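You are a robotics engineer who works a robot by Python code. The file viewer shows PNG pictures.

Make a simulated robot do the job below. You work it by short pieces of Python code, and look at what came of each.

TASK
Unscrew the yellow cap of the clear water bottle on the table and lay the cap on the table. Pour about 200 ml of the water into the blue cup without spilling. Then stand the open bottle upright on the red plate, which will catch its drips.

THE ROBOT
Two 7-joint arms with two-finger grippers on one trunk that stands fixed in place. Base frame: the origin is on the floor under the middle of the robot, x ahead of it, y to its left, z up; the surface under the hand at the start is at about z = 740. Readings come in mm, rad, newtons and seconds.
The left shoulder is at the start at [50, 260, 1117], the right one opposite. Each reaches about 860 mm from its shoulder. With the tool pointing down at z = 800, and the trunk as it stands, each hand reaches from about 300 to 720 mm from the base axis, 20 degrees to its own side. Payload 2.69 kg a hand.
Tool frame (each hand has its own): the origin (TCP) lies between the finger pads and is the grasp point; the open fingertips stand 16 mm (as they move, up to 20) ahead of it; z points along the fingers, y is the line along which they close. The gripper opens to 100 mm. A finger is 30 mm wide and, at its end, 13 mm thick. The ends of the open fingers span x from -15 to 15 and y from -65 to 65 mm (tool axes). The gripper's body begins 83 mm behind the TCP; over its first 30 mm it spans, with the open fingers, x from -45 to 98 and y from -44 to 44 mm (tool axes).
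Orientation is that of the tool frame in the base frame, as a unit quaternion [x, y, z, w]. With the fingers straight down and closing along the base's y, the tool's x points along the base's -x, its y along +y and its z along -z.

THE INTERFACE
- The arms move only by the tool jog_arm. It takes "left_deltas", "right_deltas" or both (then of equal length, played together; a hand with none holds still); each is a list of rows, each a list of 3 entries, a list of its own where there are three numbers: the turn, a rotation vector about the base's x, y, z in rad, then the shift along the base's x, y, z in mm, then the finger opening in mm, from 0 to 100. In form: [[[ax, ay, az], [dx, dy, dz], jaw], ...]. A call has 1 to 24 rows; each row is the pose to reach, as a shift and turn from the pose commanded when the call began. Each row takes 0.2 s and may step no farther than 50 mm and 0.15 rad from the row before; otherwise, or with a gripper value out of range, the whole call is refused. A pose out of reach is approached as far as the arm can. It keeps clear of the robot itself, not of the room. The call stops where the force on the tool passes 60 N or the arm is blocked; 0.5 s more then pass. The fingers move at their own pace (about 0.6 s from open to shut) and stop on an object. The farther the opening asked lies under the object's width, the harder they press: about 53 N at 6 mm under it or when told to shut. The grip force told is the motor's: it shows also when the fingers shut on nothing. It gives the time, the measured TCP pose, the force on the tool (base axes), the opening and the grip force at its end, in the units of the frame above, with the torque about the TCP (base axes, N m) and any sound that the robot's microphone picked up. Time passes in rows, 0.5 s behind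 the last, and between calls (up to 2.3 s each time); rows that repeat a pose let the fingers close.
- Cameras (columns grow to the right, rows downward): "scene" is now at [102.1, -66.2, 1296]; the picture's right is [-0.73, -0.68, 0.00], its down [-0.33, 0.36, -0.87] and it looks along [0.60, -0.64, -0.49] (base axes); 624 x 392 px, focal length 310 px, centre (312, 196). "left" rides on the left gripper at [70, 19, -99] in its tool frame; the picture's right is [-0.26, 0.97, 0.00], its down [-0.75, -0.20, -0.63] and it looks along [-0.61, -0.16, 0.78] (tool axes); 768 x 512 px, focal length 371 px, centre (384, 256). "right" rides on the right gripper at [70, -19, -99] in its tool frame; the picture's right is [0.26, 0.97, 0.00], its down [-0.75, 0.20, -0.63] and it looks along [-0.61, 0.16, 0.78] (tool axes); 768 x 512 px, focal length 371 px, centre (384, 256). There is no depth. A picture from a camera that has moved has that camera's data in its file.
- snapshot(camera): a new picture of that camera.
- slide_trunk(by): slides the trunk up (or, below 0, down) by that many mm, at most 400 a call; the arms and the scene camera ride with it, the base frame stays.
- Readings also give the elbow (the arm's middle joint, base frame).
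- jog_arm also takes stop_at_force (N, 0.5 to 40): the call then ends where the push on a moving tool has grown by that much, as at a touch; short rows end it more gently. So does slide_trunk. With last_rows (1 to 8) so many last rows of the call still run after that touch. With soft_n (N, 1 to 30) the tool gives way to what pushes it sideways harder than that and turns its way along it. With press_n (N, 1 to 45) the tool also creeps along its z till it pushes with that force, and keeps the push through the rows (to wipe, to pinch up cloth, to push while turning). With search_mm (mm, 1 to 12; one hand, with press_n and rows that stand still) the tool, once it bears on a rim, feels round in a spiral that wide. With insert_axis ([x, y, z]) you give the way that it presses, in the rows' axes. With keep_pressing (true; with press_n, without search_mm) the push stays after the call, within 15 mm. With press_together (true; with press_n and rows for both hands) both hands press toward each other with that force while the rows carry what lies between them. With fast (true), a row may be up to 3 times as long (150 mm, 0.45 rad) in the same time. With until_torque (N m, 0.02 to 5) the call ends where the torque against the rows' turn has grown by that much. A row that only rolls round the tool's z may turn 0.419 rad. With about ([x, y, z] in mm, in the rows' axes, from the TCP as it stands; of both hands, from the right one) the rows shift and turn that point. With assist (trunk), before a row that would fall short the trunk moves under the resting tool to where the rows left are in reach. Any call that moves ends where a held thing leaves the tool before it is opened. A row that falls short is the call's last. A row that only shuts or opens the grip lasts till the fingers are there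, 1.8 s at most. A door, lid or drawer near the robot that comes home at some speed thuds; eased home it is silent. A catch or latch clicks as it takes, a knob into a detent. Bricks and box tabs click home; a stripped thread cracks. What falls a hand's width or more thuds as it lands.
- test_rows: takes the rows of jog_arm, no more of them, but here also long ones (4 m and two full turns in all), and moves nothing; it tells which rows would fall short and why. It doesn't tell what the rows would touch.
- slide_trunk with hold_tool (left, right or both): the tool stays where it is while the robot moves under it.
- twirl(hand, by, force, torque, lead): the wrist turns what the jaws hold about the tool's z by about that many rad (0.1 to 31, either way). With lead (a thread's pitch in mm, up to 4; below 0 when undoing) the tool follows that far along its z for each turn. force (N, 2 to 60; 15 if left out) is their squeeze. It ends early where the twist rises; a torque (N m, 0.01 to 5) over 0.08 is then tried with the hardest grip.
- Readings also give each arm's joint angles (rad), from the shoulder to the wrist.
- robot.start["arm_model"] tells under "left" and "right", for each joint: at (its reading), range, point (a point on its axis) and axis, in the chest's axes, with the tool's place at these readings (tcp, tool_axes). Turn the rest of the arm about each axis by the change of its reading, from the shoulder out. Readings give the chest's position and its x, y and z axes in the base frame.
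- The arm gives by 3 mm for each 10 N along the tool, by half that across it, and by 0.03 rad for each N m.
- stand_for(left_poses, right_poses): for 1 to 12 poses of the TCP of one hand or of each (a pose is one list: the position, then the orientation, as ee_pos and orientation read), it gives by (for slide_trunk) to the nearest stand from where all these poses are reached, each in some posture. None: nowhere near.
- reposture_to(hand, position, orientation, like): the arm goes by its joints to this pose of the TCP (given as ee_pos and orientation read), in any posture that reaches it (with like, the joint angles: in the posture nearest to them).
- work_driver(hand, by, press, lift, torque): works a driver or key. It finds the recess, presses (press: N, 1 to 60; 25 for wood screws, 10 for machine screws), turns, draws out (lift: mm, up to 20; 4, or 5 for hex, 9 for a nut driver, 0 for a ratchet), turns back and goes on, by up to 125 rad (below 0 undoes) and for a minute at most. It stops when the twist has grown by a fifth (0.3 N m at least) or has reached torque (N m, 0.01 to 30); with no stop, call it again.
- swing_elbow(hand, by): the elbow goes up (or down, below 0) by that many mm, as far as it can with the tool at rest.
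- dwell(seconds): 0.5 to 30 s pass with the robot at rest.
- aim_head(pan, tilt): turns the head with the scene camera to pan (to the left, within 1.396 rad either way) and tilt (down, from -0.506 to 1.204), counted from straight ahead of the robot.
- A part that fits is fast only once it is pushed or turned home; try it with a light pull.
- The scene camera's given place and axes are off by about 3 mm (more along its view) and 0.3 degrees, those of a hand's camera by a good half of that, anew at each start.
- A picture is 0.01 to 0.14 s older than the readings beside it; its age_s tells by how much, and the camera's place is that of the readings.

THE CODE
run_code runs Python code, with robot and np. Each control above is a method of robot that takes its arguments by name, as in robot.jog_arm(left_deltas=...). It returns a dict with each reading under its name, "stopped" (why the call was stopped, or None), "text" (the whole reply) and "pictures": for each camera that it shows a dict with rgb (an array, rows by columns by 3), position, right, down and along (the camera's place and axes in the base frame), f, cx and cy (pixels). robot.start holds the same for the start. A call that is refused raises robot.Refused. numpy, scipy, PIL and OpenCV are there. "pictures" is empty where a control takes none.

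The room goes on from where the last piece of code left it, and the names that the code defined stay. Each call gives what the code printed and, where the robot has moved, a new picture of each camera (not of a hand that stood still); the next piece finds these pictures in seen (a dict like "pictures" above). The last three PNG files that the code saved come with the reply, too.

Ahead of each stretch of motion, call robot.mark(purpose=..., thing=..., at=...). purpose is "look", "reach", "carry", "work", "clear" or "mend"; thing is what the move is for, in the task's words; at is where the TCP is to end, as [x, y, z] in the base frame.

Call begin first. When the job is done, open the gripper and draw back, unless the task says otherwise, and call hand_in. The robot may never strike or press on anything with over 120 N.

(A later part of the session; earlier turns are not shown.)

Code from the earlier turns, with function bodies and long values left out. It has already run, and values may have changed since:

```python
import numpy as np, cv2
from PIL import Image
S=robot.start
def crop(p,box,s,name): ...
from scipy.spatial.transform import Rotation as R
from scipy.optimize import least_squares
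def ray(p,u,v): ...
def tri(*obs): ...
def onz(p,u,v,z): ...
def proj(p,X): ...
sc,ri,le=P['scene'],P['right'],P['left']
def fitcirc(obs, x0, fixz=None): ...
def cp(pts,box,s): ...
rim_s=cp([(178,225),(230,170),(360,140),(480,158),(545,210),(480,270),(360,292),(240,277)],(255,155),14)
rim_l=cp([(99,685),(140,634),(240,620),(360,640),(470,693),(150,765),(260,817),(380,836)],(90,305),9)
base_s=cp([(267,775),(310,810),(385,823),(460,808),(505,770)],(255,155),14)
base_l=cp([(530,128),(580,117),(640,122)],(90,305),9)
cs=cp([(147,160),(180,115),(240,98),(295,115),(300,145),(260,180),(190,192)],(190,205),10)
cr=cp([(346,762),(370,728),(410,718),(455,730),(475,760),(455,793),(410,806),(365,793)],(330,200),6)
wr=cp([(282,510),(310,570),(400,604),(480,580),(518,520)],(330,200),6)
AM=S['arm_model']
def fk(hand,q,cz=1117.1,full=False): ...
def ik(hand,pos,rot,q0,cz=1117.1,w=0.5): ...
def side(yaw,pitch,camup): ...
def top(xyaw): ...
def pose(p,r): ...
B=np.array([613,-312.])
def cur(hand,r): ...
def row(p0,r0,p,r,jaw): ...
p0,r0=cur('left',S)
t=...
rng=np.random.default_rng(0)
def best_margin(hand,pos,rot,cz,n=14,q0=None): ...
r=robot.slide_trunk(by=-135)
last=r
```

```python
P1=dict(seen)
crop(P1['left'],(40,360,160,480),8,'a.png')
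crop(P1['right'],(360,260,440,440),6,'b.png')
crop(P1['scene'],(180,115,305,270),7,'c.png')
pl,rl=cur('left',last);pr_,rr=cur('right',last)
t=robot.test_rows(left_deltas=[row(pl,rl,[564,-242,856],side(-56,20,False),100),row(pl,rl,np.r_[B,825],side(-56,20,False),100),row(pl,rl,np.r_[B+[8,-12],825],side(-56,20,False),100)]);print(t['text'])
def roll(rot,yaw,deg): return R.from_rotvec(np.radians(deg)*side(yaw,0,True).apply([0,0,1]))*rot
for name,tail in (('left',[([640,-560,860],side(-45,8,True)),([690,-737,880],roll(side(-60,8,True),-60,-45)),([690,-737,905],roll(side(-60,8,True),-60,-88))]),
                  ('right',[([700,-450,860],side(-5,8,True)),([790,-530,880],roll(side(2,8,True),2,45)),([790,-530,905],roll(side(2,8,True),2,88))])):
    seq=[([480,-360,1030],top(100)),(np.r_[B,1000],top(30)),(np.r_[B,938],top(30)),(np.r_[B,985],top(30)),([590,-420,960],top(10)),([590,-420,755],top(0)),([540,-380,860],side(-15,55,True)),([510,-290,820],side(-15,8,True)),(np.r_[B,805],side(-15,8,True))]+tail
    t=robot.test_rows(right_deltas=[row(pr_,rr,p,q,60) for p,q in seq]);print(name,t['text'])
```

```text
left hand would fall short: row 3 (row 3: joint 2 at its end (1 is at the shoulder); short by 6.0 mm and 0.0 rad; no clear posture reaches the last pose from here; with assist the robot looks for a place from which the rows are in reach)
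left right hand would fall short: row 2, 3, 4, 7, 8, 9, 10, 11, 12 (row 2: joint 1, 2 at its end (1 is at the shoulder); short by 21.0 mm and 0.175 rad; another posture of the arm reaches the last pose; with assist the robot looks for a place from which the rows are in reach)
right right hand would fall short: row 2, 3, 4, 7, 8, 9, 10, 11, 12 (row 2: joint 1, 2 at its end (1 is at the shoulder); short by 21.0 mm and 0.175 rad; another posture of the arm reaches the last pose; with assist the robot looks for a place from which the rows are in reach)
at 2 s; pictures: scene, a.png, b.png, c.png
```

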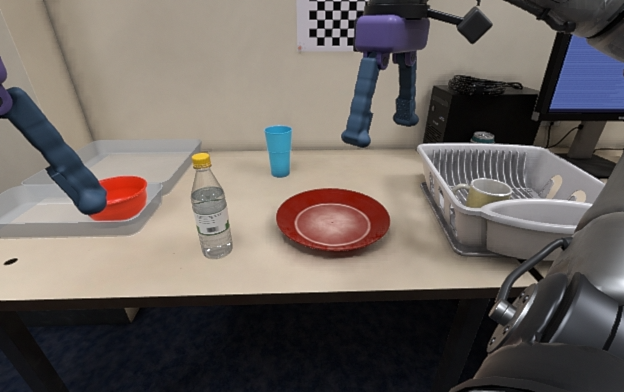

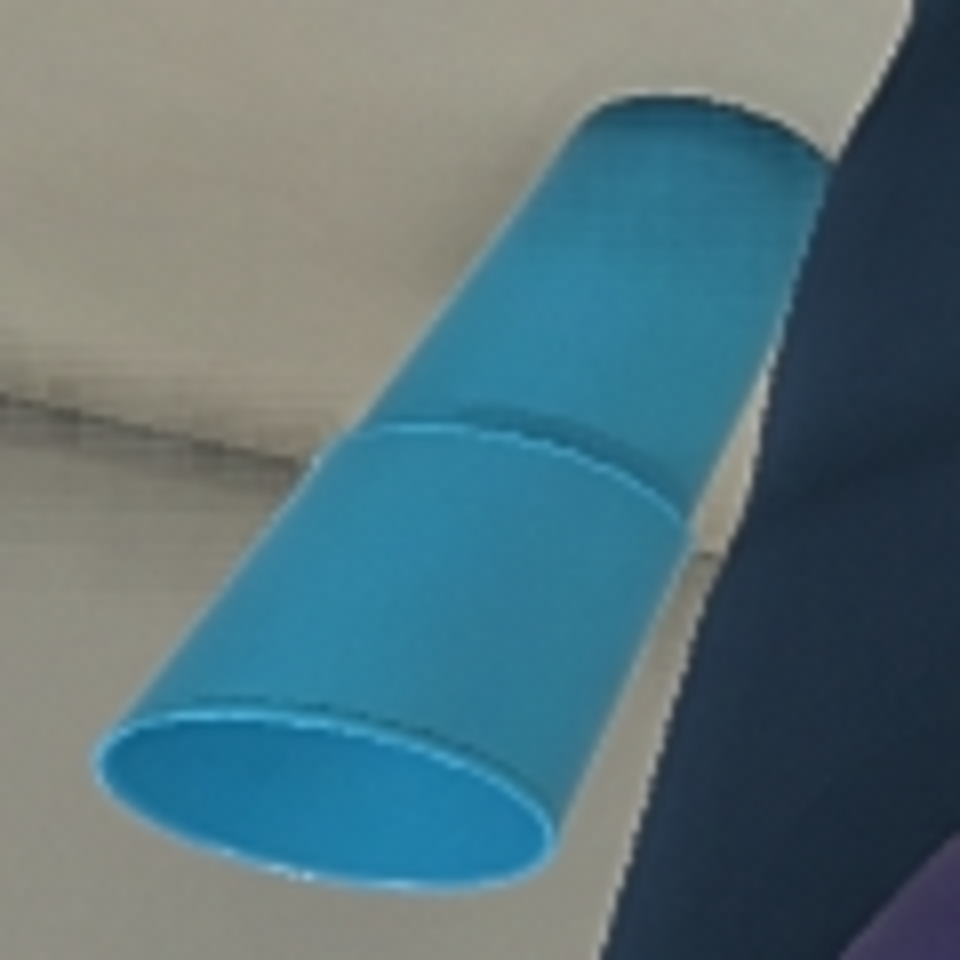

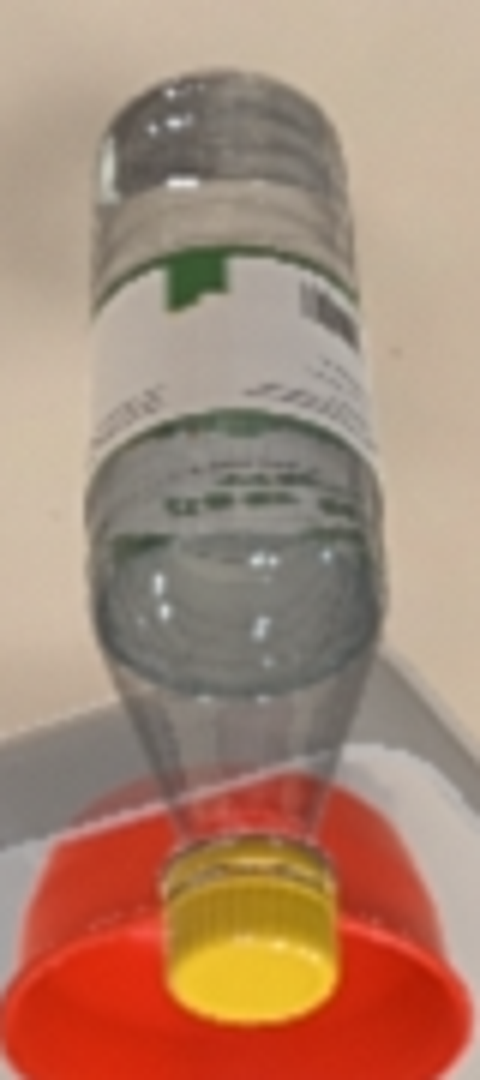

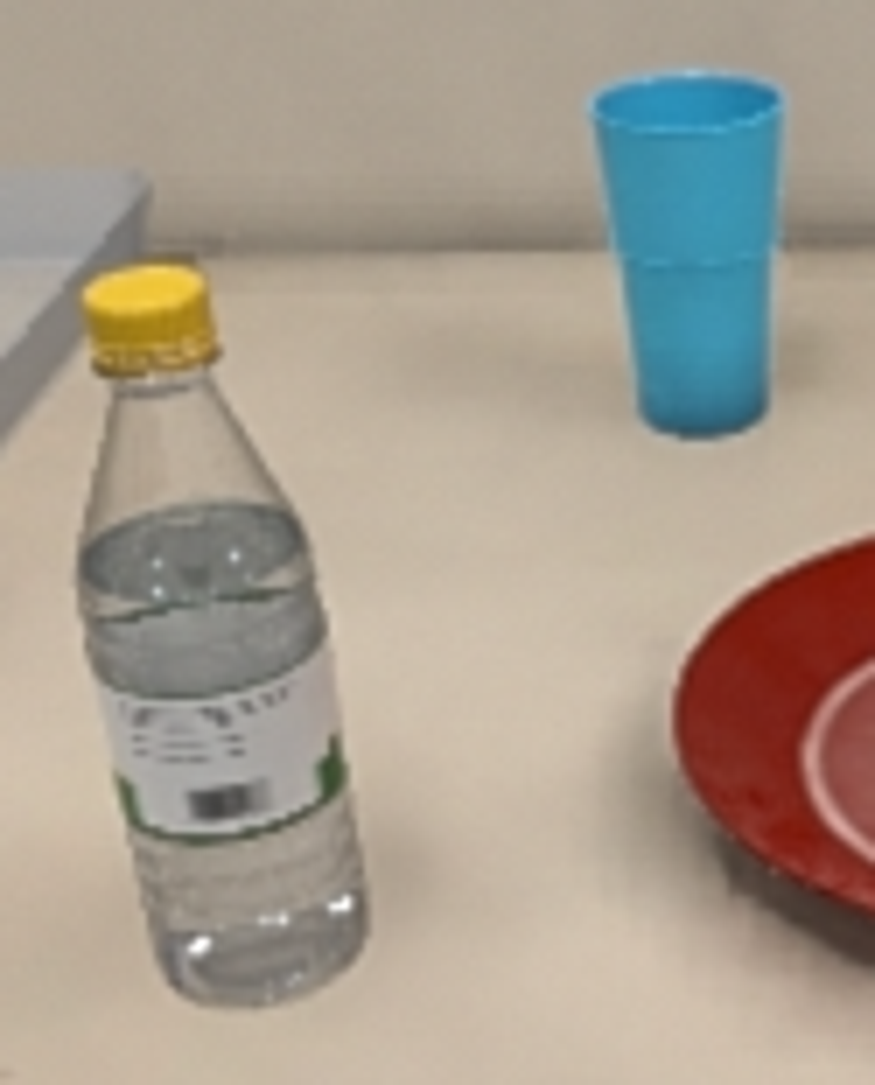

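```python
sc1,le1,ri1=P1['scene'],P1['left'],P1['right']
rim_l1=cp([(96,765),(140,722),(250,711),(380,730),(500,780),(555,840),(510,880),(400,888),(250,860),(140,815)],(40,360),8)
base_l1=cp([(595,110),(660,94),(740,108),(825,158)],(40,360),8)
rim_s1=cp([(592,108),(630,82),(700,73),(760,80),(784,100),(750,122),(690,133),(620,128)],(180,115),7)
base_s1=cp([(640,412),(665,432),(705,438),(750,428),(768,410)],(180,115),7)
print('rim left only',fitcirc([(le,rim_l),(le1,rim_l1)],[805,-670,880,40]))
print('rim scene only',fitcirc([(sc,rim_s),(sc1,rim_s1)],[805,-670,880,40]))
print('rim all',fitcirc([(le,rim_l),(le1,rim_l1),(sc,rim_s),(sc1,rim_s1)],[805,-670,880,40]))
print('base left',fitcirc([(le,base_l),(le1,base_l1)],[805,-670,740,28],740))
print('base scene',fitcirc([(sc,base_s),(sc1,base_s1)],[805,-670,740,28]))
cr1=cp([(168,975),(200,945),(255,933),(315,945),(339,975),(310,1012),(255,1025),(195,1010)],(360,260),6)
cs1=cp([(84,298),(115,272),(165,263),(203,275),(200,295),(150,312),(100,315)],(180,115),7)
print('cap right',fitcirc([(ri,cr),(ri1,cr1)],[612,-312,947,15]))
print('cap all',fitcirc([(ri,cr),(ri1,cr1),(sc,cs),(sc1,cs1)],[612,-312,947,15]))
print('hole',tri((le,463.5,299.3),(le1,476,353.3),(ri,485.5,352),(ri1,498.3,404.5)))
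print('plate ctr',tri((ri,259.5,142.3),(le,304/3,100+300/3),(le1,44.7,250.5)))
q0=np.array(last['right_joint angles']);cz=982.6
for tp,tr in (([590,-318,1015],top(30)),([590,-318,1015],top(60))):
    q1,e=ik('right',np.array(tp,float),tr,np.array([2.1,.5,-2.0,.9,-1.,1.7,-.15]),cz,w=0.3);print(q1,e)
    for s in np.linspace(0,1,9):
        T,Ro,pts=fk('right',q0+(q1-q0)*s,cz,True);print('  ',T.round(),Ro.apply([0,0,1]).round(2),pts[3].round())
```

```text
rim left only (array([ 804.2, -673.5,  884. ,   42.3]), np.float64(0.22))
rim scene only (array([ 803.2, -665.4,  878.7,   41.9]), np.float64(0.16))
rim all (array([ 802.3, -670.4,  884.1,   42.7]), np.float64(1.35))
base left (array([ 799.3, -667.6, 2022.7,   29.6]), np.float64(0.27))
base scene (array([ 796.9, -659.4,  736.2,   29.6]), np.float64(0.08))
cap right (array([ 613.6, -311.7,  949.4,   15.6]), np.float64(0.39))
cap all (array([ 613. , -311.8,  949. ,   15.8]), np.float64(0.86))
hole (array([891.4,  -4. , 733.4]), [np.float64(0.7), np.float64(1.1), np.float64(0.8), np.float64(0.9)])
plate ctr (array([ 491.3, -558.7,  744.4]), [np.float64(1.1), np.float64(0.6), np.float64(0.6)])
[ 2.197  0.536 -2.04   0.977 -1.067  1.771 -0.158] 9.186925457310264e-05
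   [ 302. -415. 1054.] [-0.  0. -1.] [  40. -553. 1136.]
   [ 315. -463. 1026.] [ 0.05  0.26 -0.97] [  30. -578. 1072.]
   [ 345. -482.  983.] [ 0.06  0.47 -0.88] [  50. -589. 1013.]
   [ 390. -468.  943.] [ 0.02  0.6  -0.8 ] [  96. -587.  971.]
   [ 442. -428.  916.] [-0.06  0.66 -0.75] [ 156. -572.  955.]
   [ 491. -377.  907.] [-0.14  0.62 -0.77] [ 217. -545.  970.]
   [ 531. -333.  917.] [-0.18  0.49 -0.86] [ 267. -508. 1012.]
   [ 565. -312.  949.] [-0.13  0.27 -0.95] [ 294. -463. 1075.]
   [ 590. -318. 1015.] [-0.  0. -1.] [ 293. -413. 1147.]
[ 2.174  0.545 -1.986  0.977 -1.106  1.791 -0.671] 0.00028873264811676234
   [ 302. -415. 1054.] [-0.  0. -1.] [  40. -553. 1136.]
   [ 315. -464. 1027.] [ 0.05  0.25 -0.97] [  30. -577. 1073.]
   [ 344. -484.  985.] [ 0.06  0.45 -0.89] [  50. -589. 1014.]
   [ 389. -472.  945.] [ 0.03  0.59 -0.81] [  94. -587.  972.]
   [ 441. -434.  918.] [-0.05  0.64 -0.76] [ 154. -573.  955.]
   [ 490. -384.  909.] [-0.13  0.61 -0.78] [ 215. -546.  968.]
   [ 531. -339.  919.] [-0.17  0.48 -0.86] [ 265. -510. 1009.]
   [ 565. -315.  951.] [-0.13  0.27 -0.95] [ 294. -465. 1070.]
   [ 590. -318. 1015.] [ 0.  0. -1.] [ 295. -415. 1141.]
at 2 s; pictures: none, as the robot has not moved
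```

```python
def ik3(hand,pos,rot,q0,j3,cz):
    def f(q):
        T,Ro=fk(hand,q,cz);return np.r_[T-pos,200*(Ro*rot.inv()).as_rotvec(),100*(q[2]-j3),0.02*(q-q0)]
    s=least_squares(f,q0);return s.x,np.linalg.norm(s.fun[:6])
cup=np.array([803,-671.])
for yaw,pit in ((-60,5),(-50,5),(-45,0)):
    Rr=roll(side(yaw,pit,True),yaw,-88);v=np.array([-np.sin(np.radians(yaw)),np.cos(np.radians(yaw))])
    p=np.r_[cup-v*(140+12),905]
    for j3 in (-1.2,-1.6,-2.0,-2.4):
        q,e=ik3('right',p,Rr,np.array([1.4,.7,j3,.6,0,-.9,-2.9]),j3,cz);print(yaw,pit,q,round(e,1),fk('right',q,cz,True)[2][3].round())
for tp,tr in (([470,-370,1045],top(100)),([500,-350,1040],top(90))):
  for j3 in (-1.6,-2.0):
    q1,e=ik3('right',np.array(tp,float),tr,np.array([2.1,.8,-2.0,1.4,-1.,1.7,-1.2]),j3,cz);print(q1,e)
    for s in np.linspace(0,1,7):
        T,Ro,pts=fk('right',q0+(q1-q0)*s,cz,True);print('  ',T.round(),Ro.apply([0,0,1]).round(2),pts[3].round())
```

```text
-60 5 [ 1.276  0.864 -1.2    0.76  -0.256 -1.    -3.061] 0.0 [ 271. -499.  923.]
-60 5 [ 1.44   0.882 -1.6    0.76  -0.053 -1.017 -2.932] 0.0 [ 273. -502.  953.]
-60 5 [ 1.603  0.858 -2.     0.76   0.152 -1.011 -2.802] 0.0 [ 280. -498.  982.]
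-60 5 [ 1.741  0.789 -2.4    0.76   0.374 -0.98  -2.664] 0.0 [ 291. -485. 1009.]
-50 5 [ 1.28   0.897 -1.2    0.686 -0.276 -0.723 -3.034] 0.0 [ 263. -506.  926.]
-50 5 [ 1.435  0.914 -1.6    0.686 -0.108 -0.742 -2.886] 0.0 [ 265. -509.  953.]
-50 5 [ 1.589  0.891 -2.     0.686  0.06  -0.744 -2.737] 0.0 [ 272. -505.  978.]
-50 5 [ 1.719  0.829 -2.4    0.686  0.241 -0.728 -2.578] 0.0 [ 282. -494. 1002.]
-45 0 [ 1.277  0.936 -1.2    0.643 -0.327 -0.47  -2.973] 0.0 [ 254. -515.  928.]
-45 0 [ 1.428  0.952 -1.6    0.643 -0.223 -0.495 -2.78 ] 0.0 [ 256. -517.  952.]
-45 0 [ 1.579  0.931 -2.     0.643 -0.113 -0.511 -2.588] 0.0 [ 262. -514.  976.]
-45 0 [ 1.706  0.874 -2.4    0.643  0.007 -0.517 -2.383] 0.0 [ 272. -504.  998.]
[ 2.158  0.937 -1.6    1.466 -1.249  2.042 -1.144] 6.671609850689399e-07
   [ 302. -415. 1054.] [-0.  0. -1.] [  40. -553. 1136.]
   [ 302. -466. 1030.] [ 0.06  0.19 -0.98] [  23. -577. 1071.]
   [ 324. -482.  996.] [ 0.07  0.34 -0.94] [  44. -589. 1014.]
   [ 365. -466.  973.] [ 0.03  0.42 -0.91] [  94. -588.  982.]
   [ 410. -430.  973.] [-0.02  0.39 -0.92] [ 154. -574.  987.]
   [ 448. -392.  998.] [-0.04  0.25 -0.97] [ 204. -548. 1030.]
   [ 470. -370. 1045.] [ 0.  0. -1.] [ 227. -514. 1099.]
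[ 2.423  0.899 -2.     1.466 -1.092  1.885 -1.215] 5.741734715868673e-07
   [ 302. -415. 1054.] [-0.  0. -1.] [  40. -553. 1136.]
   [ 304. -463. 1024.] [ 0.05  0.23 -0.97] [  21. -578. 1067.]
   [ 331. -470.  986.] [ 0.06  0.42 -0.91] [  46. -590. 1009.]
   [ 377. -440.  964.] [-0.    0.5  -0.87] [ 102. -587.  983.]
   [ 421. -396.  967.] [-0.07  0.45 -0.89] [ 163. -570. 1002.]
   [ 454. -365.  993.] [-0.07  0.27 -0.96] [ 202. -543. 1061.]
   [ 470. -370. 1045.] [-0.  0. -1.] [ 201. -507. 1142.]
[ 2.117  0.844 -1.6    1.371 -1.273  2.009 -0.983] 8.21239533841128e-07
   [ 302. -415. 1054.] [-0.  0. -1.] [  40. -553. 1136.]
   [ 307. -468. 1028.] [ 0.06  0.21 -0.98] [  26. -579. 1067.]
   [ 335. -484.  990.] [ 0.07  0.38 -0.92] [  52. -590. 1007.]
   [ 382. -463.  965.] [ 0.03  0.46 -0.89] [ 108. -585.  975.]
   [ 433. -420.  964.] [-0.04  0.42 -0.9 ] [ 173. -567.  983.]
   [ 474. -376.  989.] [-0.06  0.26 -0.96] [ 227. -535. 1029.]
   [ 500. -350. 1040.] [ 0.  0. -1.] [ 250. -493. 1104.]
[ 2.365  0.805 -2.     1.371 -1.085  1.845 -1.055] 5.009208530681585e-07
   [ 302. -415. 1054.] [-0.  0. -1.] [  40. -553. 1136.]
   [ 309. -464. 1021.] [ 0.05  0.26 -0.96] [  24. -580. 1063.]
   [ 342. -469.  980.] [ 0.05  0.46 -0.89] [  55. -590. 1002.]
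   [ 394. -434.  955.] [-0.01  0.54 -0.84] [ 116. -584.  977.]
   [ 443. -383.  958.] [-0.09  0.48 -0.87] [ 183. -562.  999.]
   [ 479. -346.  984.] [-0.09  0.29 -0.95] [ 226. -528. 1063.]
   [ 500. -350. 1040.] [-0.  0. -1.] [ 225. -485. 1149.]
at 2 s; pictures: none, as the robot has not moved
```

```python
tp=np.array([505,-350,1040.]);tr=top(125)
q1,e=ik3('right',tp,tr,np.array([2.1,.8,-2.0,1.4,-1.,1.7,-1.6]),-1.85,cz);print(q1,e)
robot.mark(purpose="reach",thing="yellow cap",at=[613,-312,940])
try:
    r=robot.reposture_to(hand='right',position=tp.tolist(),orientation=tr.as_quat().tolist(),like=q1.tolist());print(r['text']);last=r
except robot.Refused as ex: print('refused',ex)
```

```text
[ 2.267  0.815 -1.85   1.348 -1.161  1.905 -1.646] 5.155974407765438e-07
time_s: 7.2
left_ee_pos: [375.1, -41.0, 1049.6]
left_orientation: [-0.001, 1.0, 0.0, 0.0]
left_ft_force: [0.1, -0.4, -0.2]
left_moment: [-0.02, 0.02, 0.02]
left_gripper_width: 100.0
left_grip_force: 0.1
left_joint angles: [2.032, 0.042, -1.267, 1.417, -1.134, 1.929, -1.613]
left_elbow: [340.2, 255.8, 1134.1]
right_ee_pos: [504.5, -350.4, 1039.6]
right_orientation: [0.462, 0.887, -0.001, -0.001]
right_ft_force: [-0.9, -0.1, -0.2]
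right_moment: [0.01, -0.02, -0.01]
right_gripper_width: 100.2
right_grip_force: 0.0
right_joint angles: [2.344, 0.792, -1.979, 1.342, -1.096, 1.857, -1.674]
right_elbow: [231.7, -480.8, 1146.1]
trunk travel left (down, up): [-40.0, 283.0]
chest position: [-1.2, 0.6, 982.2]
chest axes: [[1.0, 0.0, 0.0], [0.0, 1.0, 0.0001], [0.0, -0.0001, 1.0]]
head pan, tilt: [-0.819, 0.51]
at 7 s; pictures: scene, right
```

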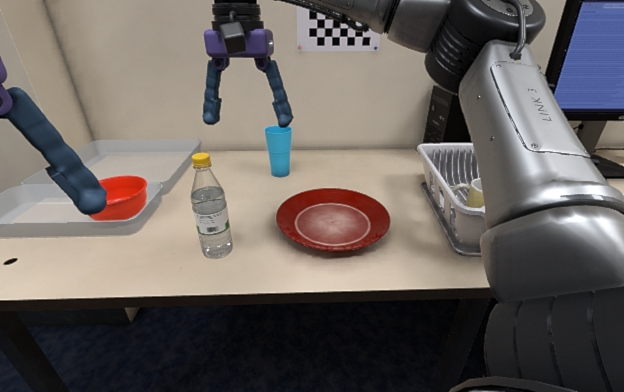

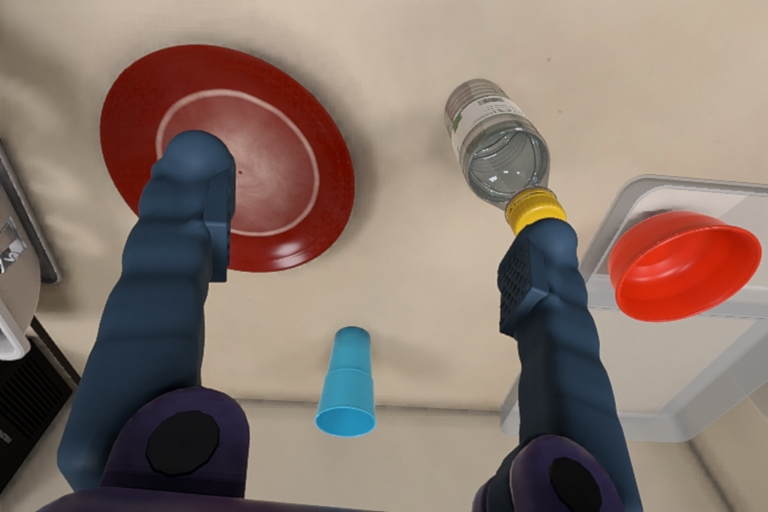

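```python
P2=dict(seen)
crop(P2['right'],(290,315,410,445),8,'a.png')
crop(P2['right'],(430,65,590,240),6,'b.png')
pr_,rr=cur('right',last)
for ya in (-15,-30):
    tail=[([640,-560,860],side(-45,5,True)),([688,-768,880],roll(side(-50,5,True),-50,-45)),([688,-768,905],roll(side(-50,5,True),-50,-88)),([688,-768,880],roll(side(-50,5,True),-50,-30)),([600,-650,860],side(-50,5,True)),([492,-558,810],side(-50,5,True))]
    u=side(ya,0,True).apply([0,0,1])
    seq=[(np.r_[B,995],top(40)),(np.r_[B,938],top(30)),(np.r_[B,985],top(30)),([590,-420,960],top(10)),([590,-420,755],top(0)),([540,-380,860],side(ya,55,True)),(np.r_[B,820]-u*100,side(ya,5,True)),(np.r_[B,805],side(ya,5,True))]+tail
    t=robot.test_rows(right_deltas=[row(pr_,rr,p,q,60) for p,q in seq]);print(ya,t['text'])
```

```text
-15 right hand would fall short: row 7, 8, 9, 10, 13, 14 (row 7: joint 3, 5 at its end (1 is at the shoulder); short by 39.0 mm and 0.384 rad; another posture of the arm reaches the last pose; with assist the robot looks for a place from which the rows are in reach)
-30 right hand would fall short: row 9, 10, 13, 14 (row 9: joint 3, 5 at its end (1 is at the shoulder); short by 203.0 mm and 0.227 rad; another posture of the arm reaches the last pose; with assist the robot looks for a place from which the rows are in reach)
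at 7 s; pictures: scene, a.png, b.png
```

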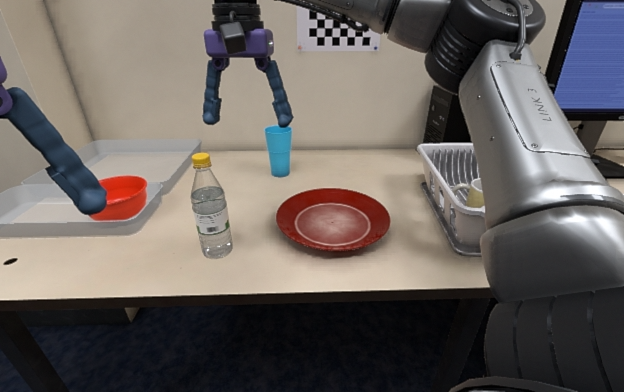

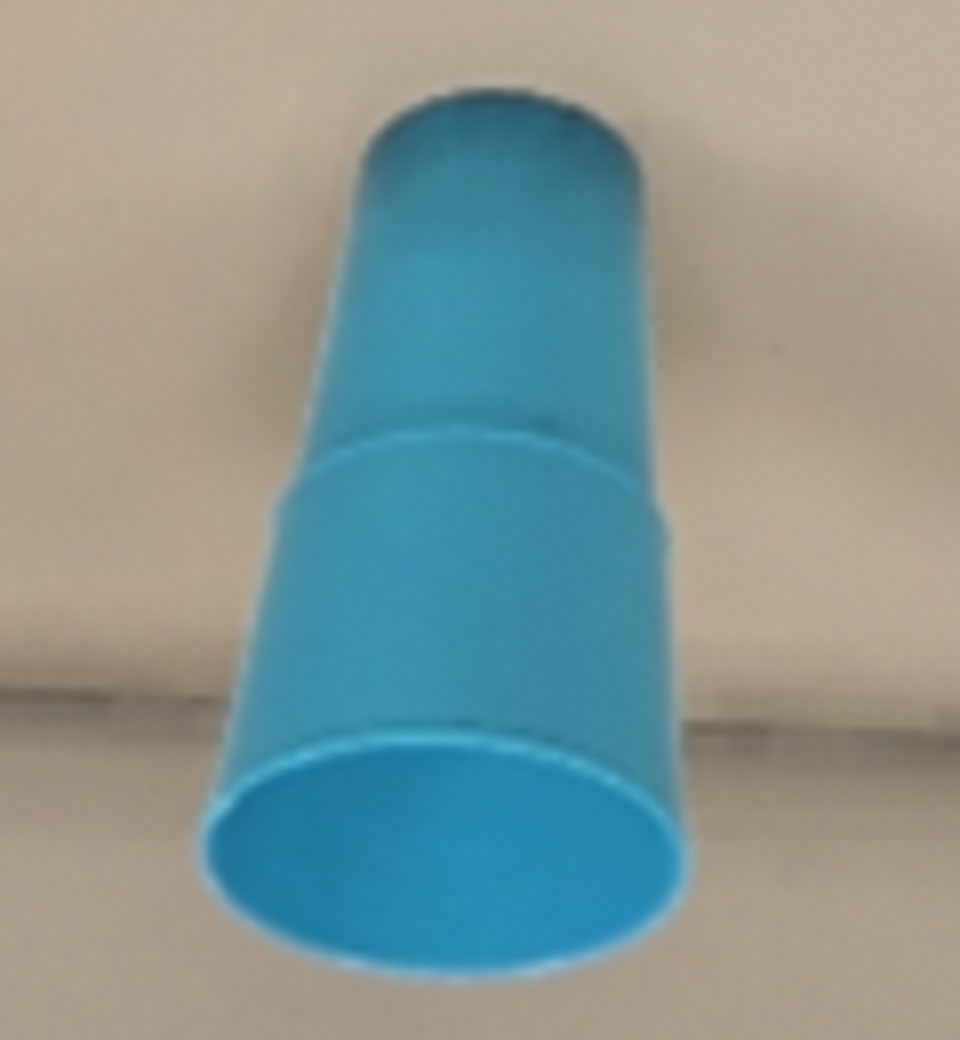

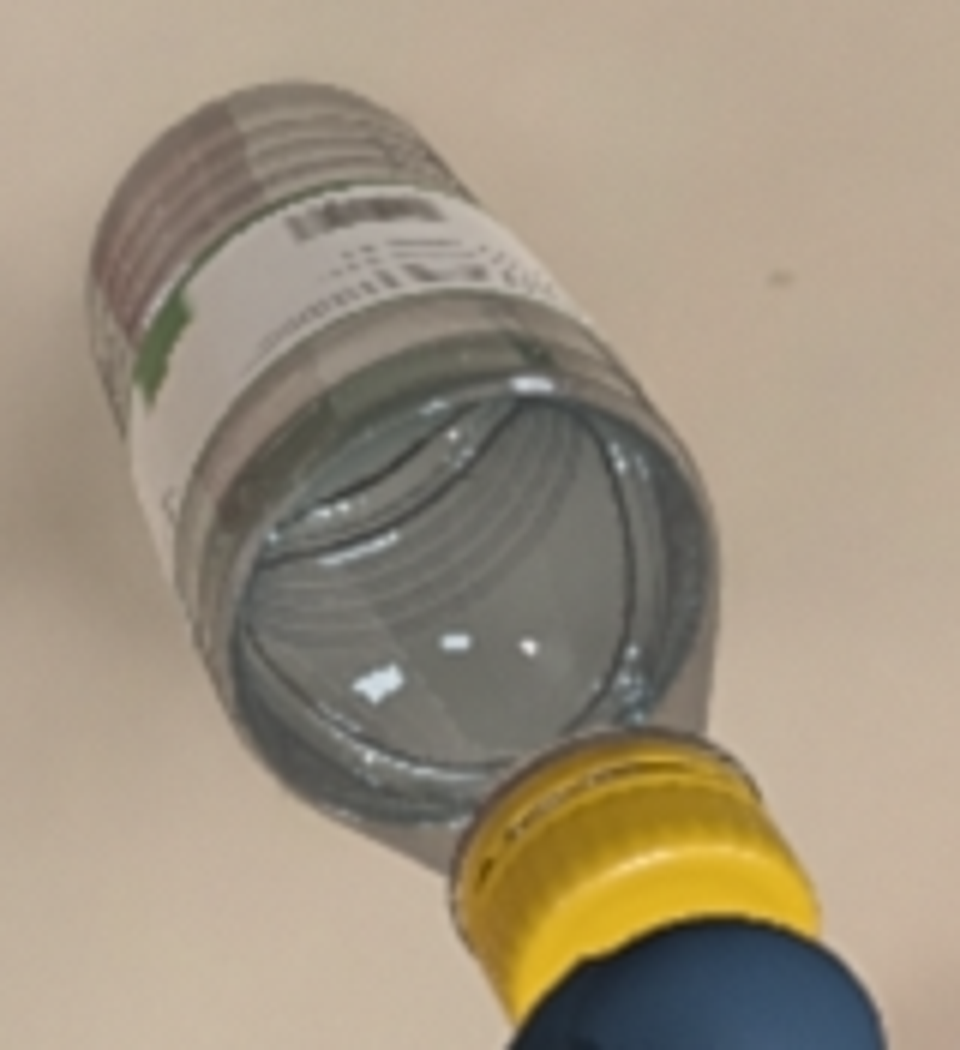

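```python
ri2=P2['right']
rim_r2=cp([(201,845),(240,785),(320,748),(430,735),(540,752),(640,797),(688,860),(650,925),(560,965),(450,978),(330,958),(240,912)],(290,315),8)
base_r2=cp([(365,160),(410,110),(495,88),(590,112),(638,160)],(290,315),8)
print('rim r2+left',fitcirc([(le,rim_l),(le1,rim_l1),(ri2,rim_r2)],[805,-670,880,40]))
print('base',fitcirc([(le,base_l),(le1,base_l1),(ri2,base_r2)],[805,-670,738,28]))
w2=cp([(237,640),(270,530),(370,430),(500,378),(620,410),(700,510),(690,650),(300,780),(400,822)],(430,65),6)
print('water',fitcirc([(ri2,w2),(ri,wr)],[612,-312,870,30]))
from scipy.spatial.transform import Slerp, RotationSpline
from scipy.interpolate import CubicSpline, PchipInterpolator
CMD={'left':cur('left',last),'right':cur('right',last)}
CMD['left']=(np.array([375.,-41,1049.6]),R.from_quat([0,1,0,0]));CMD['right']=(tp.copy(),tr)
def path(hand,wps,n=None,vmax=42,wmax=0.135,ease=0.6):
    """smooth rows through waypoints (pos,rot,jaw); the first jaw is that of wps[0]"""
    p0,r0=CMD[hand]
    ps=np.array([p0]+[np.array(w[0],float) for w in wps]);rs=R.concatenate([r0]+[w[1] for w in wps])
    js=[JAW[hand]]+[w[2] for w in wps]
    d=np.maximum(np.maximum(np.linalg.norm(np.diff(ps,axis=0),axis=1)/vmax,(rs[1:]*rs[:-1].inv()).magnitude()/wmax),1e-3)
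    t=np.r_[0,np.cumsum(d)]/d.sum()
    fp=PchipInterpolator(t,ps);fr=Slerp(t,rs)
    for m in ([n] if n else range(2,80)):
        s=np.arange(1,m+1)/m;s=(1-ease)*s+ease*(3*s*s-2*s**3)
        s=np.clip(s,0,1);Pp=fp(s);Rr=fr(s)
        dp=np.linalg.norm(np.diff(np.vstack([p0,Pp]),axis=0),axis=1).max()
        Ra=R.concatenate([r0,Rr]);dr=(Ra[1:]*Ra[:-1].inv()).magnitude().max()
        if n or (dp<=vmax*1.1 and dr<=wmax*1.07): break
    return [(Pp[i],Rr[i],float(np.interp(s[i],t,js))) for i in range(m)]
JAW={'left':100.,'right':100.}
def rows(hand,poses):
    p0,r0=CMD[hand];return [row(p0,r0,p,q,j) for p,q,j in poses]
def show(r):
    print('t',r['time_s'],'stopped',r['stopped'])
    for h in ('left','right'):
        if h+'_ee_pos' in r: print(h,r[h+'_ee_pos'],r[h+'_orientation'],'F',r[h+'_ft_force'],'M',r[h+'_moment'],'w',r[h+'_gripper_width'],'g',r[h+'_grip_force'],'q',r[h+'_joint angles'],'el',r[h+'_elbow'])
    print({k:v for k,v in r.items() if not k.startswith(('left_','right_')) and k not in('pictures','text','time_s','stopped','chest axes','head pan, tilt')})
def go(left=None,right=None,test=False,**kw):
    global last
    a={}
    if left: a['left_deltas']=rows('left',left)
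    if right: a['right_deltas']=rows('right',right)
    if test: return robot.test_rows(**a)['text']
    r=robot.jog_arm(**a,**kw);last=r
    for h,ps in (('left',left),('right',right)):
        if ps:
            CMD[h]=(np.array(ps[-1][0]),ps[-1][1]) if not r['stopped'] else cur(h,r)
            JAW[h]=ps[-1][2]
    show(r);return r
RL=side(-56,20,False);GL=np.r_[B,825];uL=RL.apply([0,0,1])
pl_=path('left',[(GL-uL*110,RL,100)]);print(len(pl_),go(left=pl_,test=True))
robot.mark(purpose="reach",thing="water bottle",at=GL.tolist())
r=go(left=pl_)
```

```text
rim r2+left (array([ 798.3, -666.4,  886.9,   41.7]), np.float64(0.51))
base (array([ 797.2, -665. ,  741.4,   29.4]), np.float64(0.31))
water (array([ 609.8, -312.7,  872.1,   30.2]), np.float64(0.54))
14 every row is in reach
t 10.5 stopped None
left [555.1, -225.0, 863.0] [0.384, 0.724, -0.269, 0.505] F [-0.7, -0.4, -0.1] M [-0.01, -0.02, 0.01] w 100.0 g 0.0 q [1.496, 0.017, -1.63, 1.429, -2.592, 0.513, -2.091] el [378.4, 247.4, 955.8]
right [504.4, -350.1, 1039.8] [0.462, 0.887, -0.001, -0.001] F [-0.1, -0.6, -0.6] M [-0.02, -0.01, 0.02] w 100.2 g 0.0 q [2.342, 0.796, -1.979, 1.347, -1.098, 1.854, -1.672] el [231.0, -483.2, 1147.2]
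{"left joints allow a turn about the tool's z of": [1.571, -2.443], 'trunk travel left (down, up)': [-40.0, 283.0], 'chest position': [0.8, 0.3, 983.5]}
at 10 s; pictures: scene, left
```

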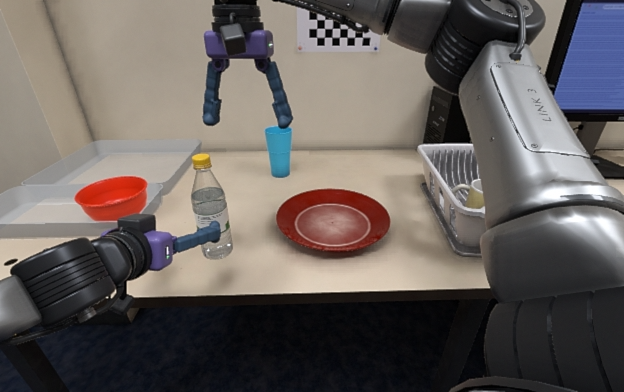

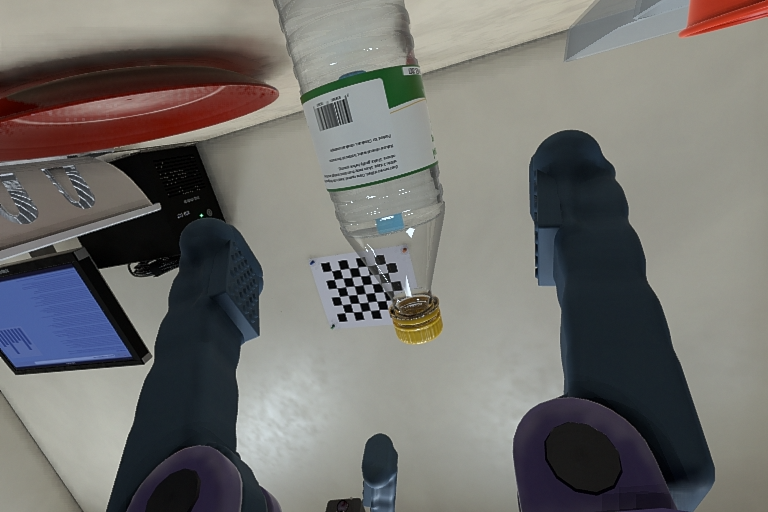

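```python
P3=dict(seen);le3=P3['left']
def ortho(p,C,z0,z1,half=50,s=5,name='a.png',grid=True):
    d=np.array(C)-p['position'][:2];D=np.linalg.norm(d);d=d/D;n=np.array([d[1],-d[0]])
    a=np.arange(-half,half,1/s)+.5/s;z=np.arange(z1,z0,-1/s)-.5/s
    A,Z=np.meshgrid(a,z);X=np.stack([C[0]+A*n[0],C[1]+A*n[1],Z],-1)
    q=proj(p,X).astype(np.float32)-.5
    im=cv2.remap(p['rgb'],q[...,0],q[...,1],cv2.INTER_CUBIC)
    if grid:
        for zz in range(int(np.ceil(z0/10))*10,int(z1),10):
            y=int((z1-zz)*s);cv2.line(im,(0,y),(12,y),(255,0,0),1);cv2.putText(im,str(zz),(14,y+4),0,.4,(255,0,0),1)
        for aa in range(-half+10,half,10):
            x=int((aa+half)*s);cv2.line(im,(x,0),(x,10 if aa else 25),(255,0,0),1)
    Image.fromarray(im).save(name);print('cam',p['position'],'D',D,'n',n)
ortho(le3,B,735,975,50,5,'a.png')
ortho(le3,B,905,975,35,13,'b.png')
ortho(P3['scene'],B,720,975,50,4,'c.png')
```

```text
cam [ 503.8 -118.3  832.4] D 222.36081039607674 n [-0.871 -0.491]
cam [ 503.8 -118.3  832.4] D 222.36081039607674 n [-0.871 -0.491]
cam [ 101.9  -66.3 1162.1] D 567.0905571423316 n [-0.433 -0.901]
at 10 s; pictures: a.png, b.png, c.png
```

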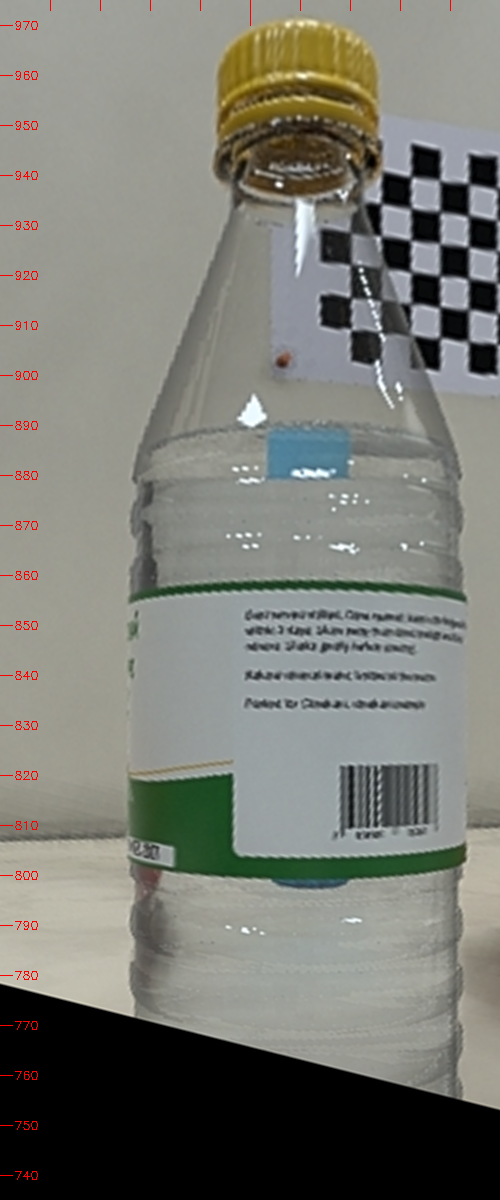

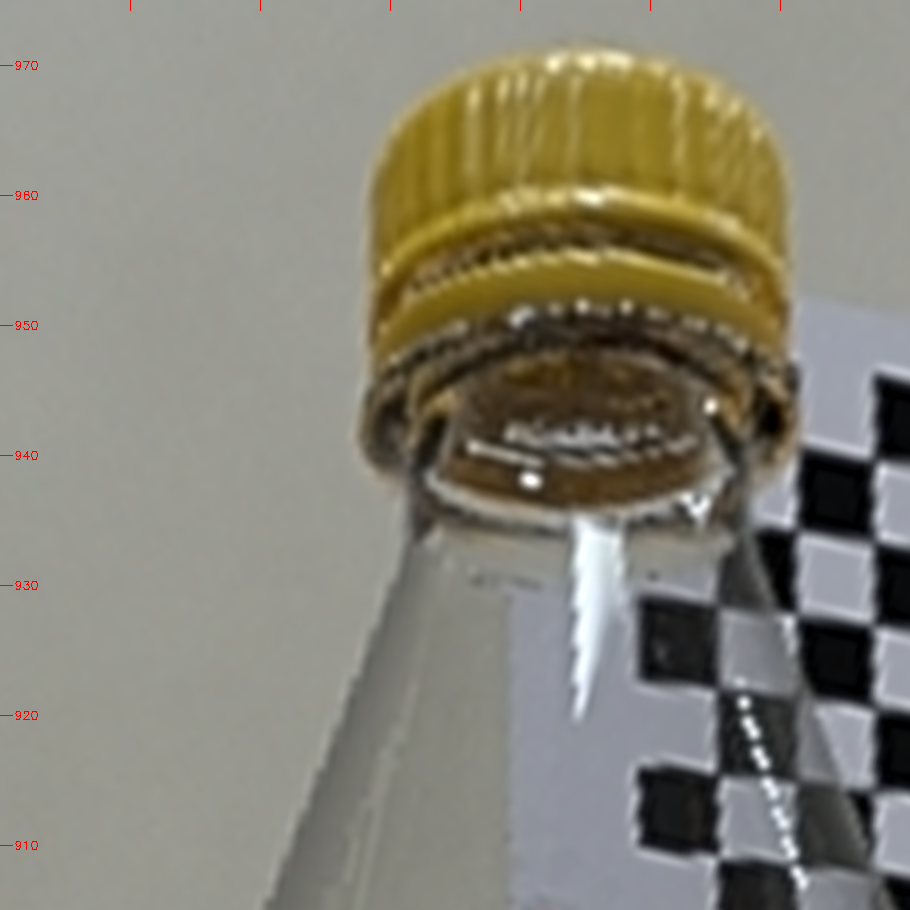

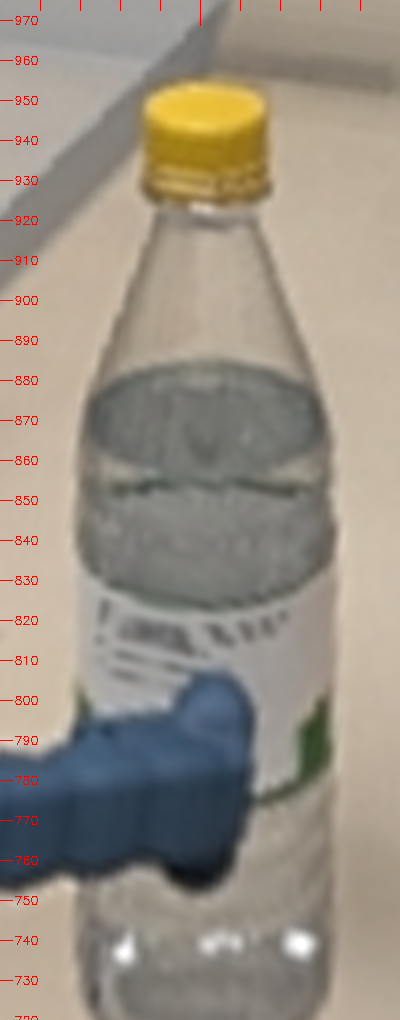

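```python
r=robot.snapshot(camera='left');le3b=r['pictures']['left'];print(r['text']);print({a:b for a,b in le3b.items() if a!='rgb'});print({a:b for a,b in le3.items() if a!='rgb'})
print(np.abs(le3b['rgb'].astype(int)-le3['rgb']).mean())
ortho(le3b,B,735,975,50,5,'a.png')
p_,q_=cur('left',last);print('cam in tool',q_.inv().apply(le3['position']-p_),q_.inv().apply(le3['along']),q_.inv().apply(le3['right']))
print('rot err',(q_*RL.inv()).as_rotvec(),p_-CMD['left'][0])
p_,q_=cur('left',S);print('cam in tool at start',q_.inv().apply(le['position']-p_),q_.inv().apply(le['along']),q_.inv().apply(le['right']))
```

```text
taken
{'position': array([ 503.8, -118.3,  832.4]), 'right': array([0.851, 0.467, 0.241]), 'down': array([-0.351,  0.164,  0.922]), 'along': array([ 0.391, -0.869,  0.303]), 'f': 370.8, 'cx': 384.0, 'cy': 256.0, 'age_s': 0.092}
{'position': array([ 503.8, -118.3,  832.4]), 'right': array([0.851, 0.467, 0.241]), 'down': array([-0.351,  0.164,  0.922]), 'along': array([ 0.391, -0.869,  0.303]), 'f': 370.8, 'cx': 384.0, 'cy': 256.0, 'age_s': 0.092}
5.960221184624566
cam [ 503.8 -118.3  832.4] D 222.36081039607674 n [-0.871 -0.491]
cam in tool [ 69.06   17.292 -99.422] [-0.608 -0.164  0.777] [-0.259  0.966  0.   ]
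rot err [0.001 0.003 0.001] [-0.098  1.306  0.378]
cam in tool at start [ 70.361  19.541 -99.9  ] [-0.608 -0.163  0.777] [-0.257  0.967  0.002]
at 10 s; pictures: a.png
```

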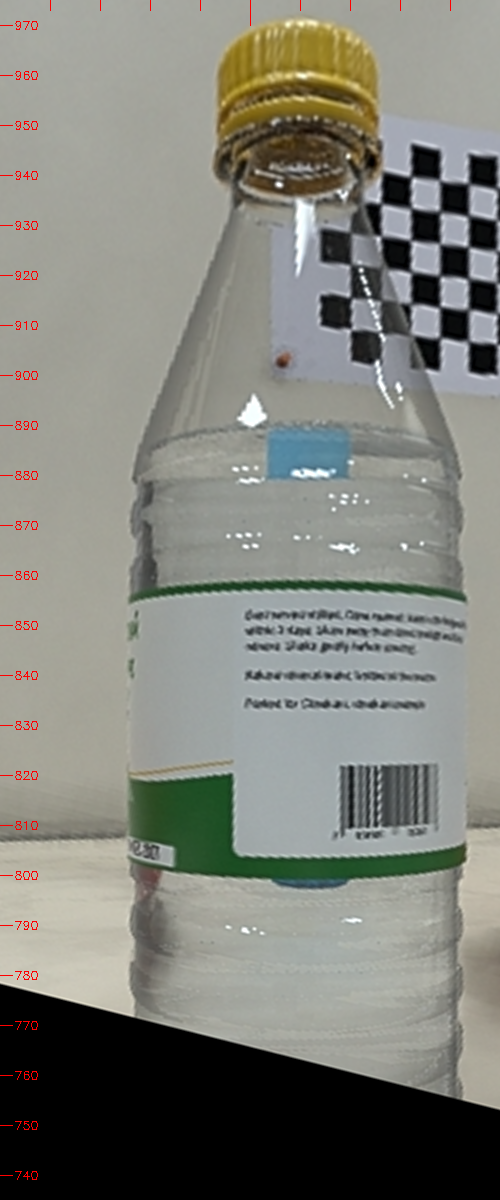

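```python
crop(le3,(380,285,455,355),12,'a.png')
crop(ri2,(495,175,580,245),11,'b.png')
print({a:b for a,b in ri2.items() if a!='rgb'})
ortho(ri2,B,735,975,50,4,'c.png')
```

```text
{'position': array([ 450.8, -303.8, 1139.6]), 'right': array([ 0.644,  0.765, -0.003]), 'down': array([ 0.597, -0.5  ,  0.627]), 'along': array([ 0.478, -0.406, -0.779]), 'f': 370.8, 'cx': 384.0, 'cy': 256.0, 'age_s': 0.095}
cam [ 450.8 -303.8 1139.6] D 162.40714270006723 n [-0.05  -0.999]
at 10 s; pictures: a.png, b.png, c.png
```

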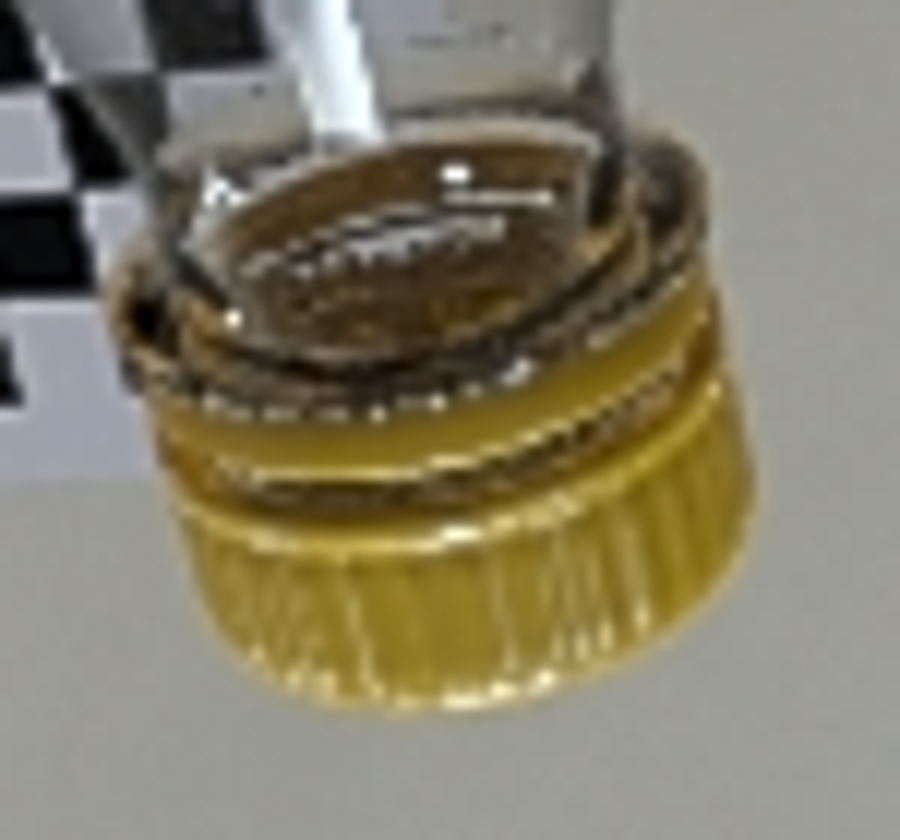

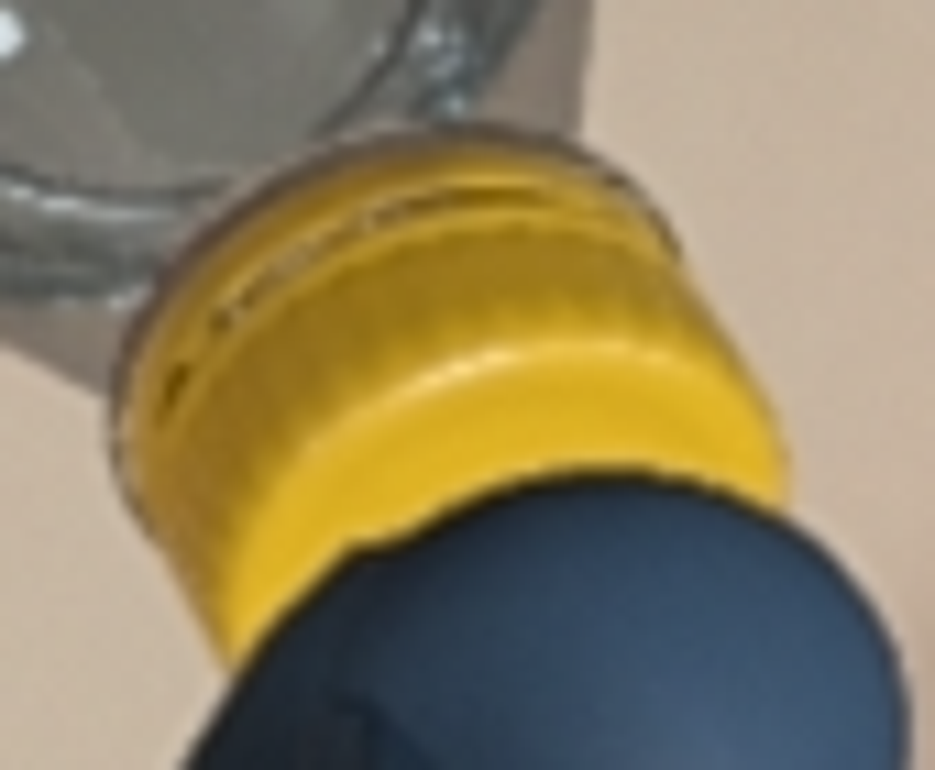

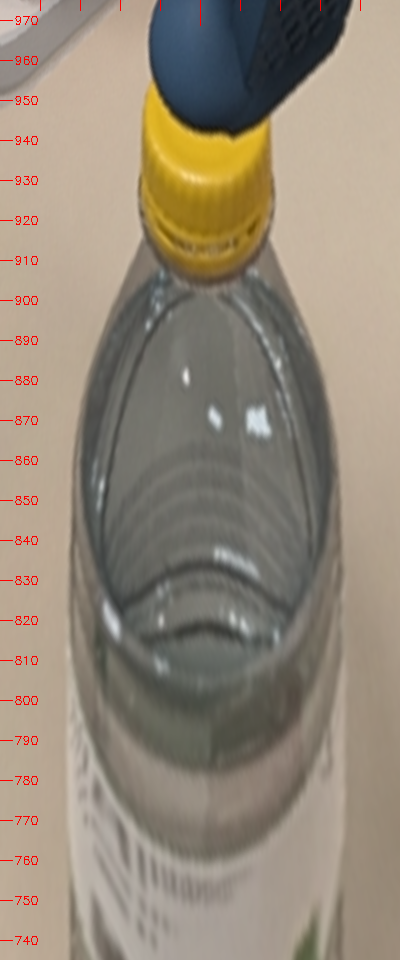

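```python
B=np.array([602.8,-312.9]);GL=np.r_[B,830]
n=12
pl_=path('left',[(GL-uL*55,RL,95),(GL,RL,84)],n=n)
pr2=path('right',[(np.r_[B,1005],top(30),52)],n=16)
pl_=pl_+[(GL,RL,j) for j in (72,64,60.5,60.5)]
print(go(left=pl_,right=pr2,test=True))
Ra=R.concatenate([CMD['right'][1]]+[x[1] for x in pr2]);print((Ra[1:]*Ra[:-1].inv()).magnitude().max())
robot.mark(purpose="reach",thing="water bottle and its yellow cap",at=GL.tolist())
r=go(left=pl_,right=pr2)
```

```text
every row is in reach
0.1342318410554821
t 14.6 stopped None
left [603.4, -312.3, 828.9] [0.383, 0.723, -0.27, 0.508] F [0.5, 1.5, 0.2] M [0.01, -0.01, -0.02] w 61.7 g 6.4 q [1.504, -0.347, -1.798, 0.82, -2.314, 0.237, -2.251] el [352.4, 127.9, 959.2]
right [603.7, -312.6, 1005.5] [0.966, 0.259, -0.002, -0.001] F [-0.5, 0.1, -0.1] M [0.0, 0.0, -0.01] w 51.7 g 0.9 q [2.204, 0.471, -2.157, 0.913, -0.974, 1.719, -0.204] el [301.0, -394.5, 1151.2]
{"left joints allow a turn about the tool's z of": [1.571, -5.934], "right joints allow a turn about the tool's z of": [3.316, -2.793], 'trunk travel left (down, up)': [-40.0, 283.0], 'chest position': [-0.2, -0.1, 982.9]}
at 15 s; pictures: scene, right, left
```

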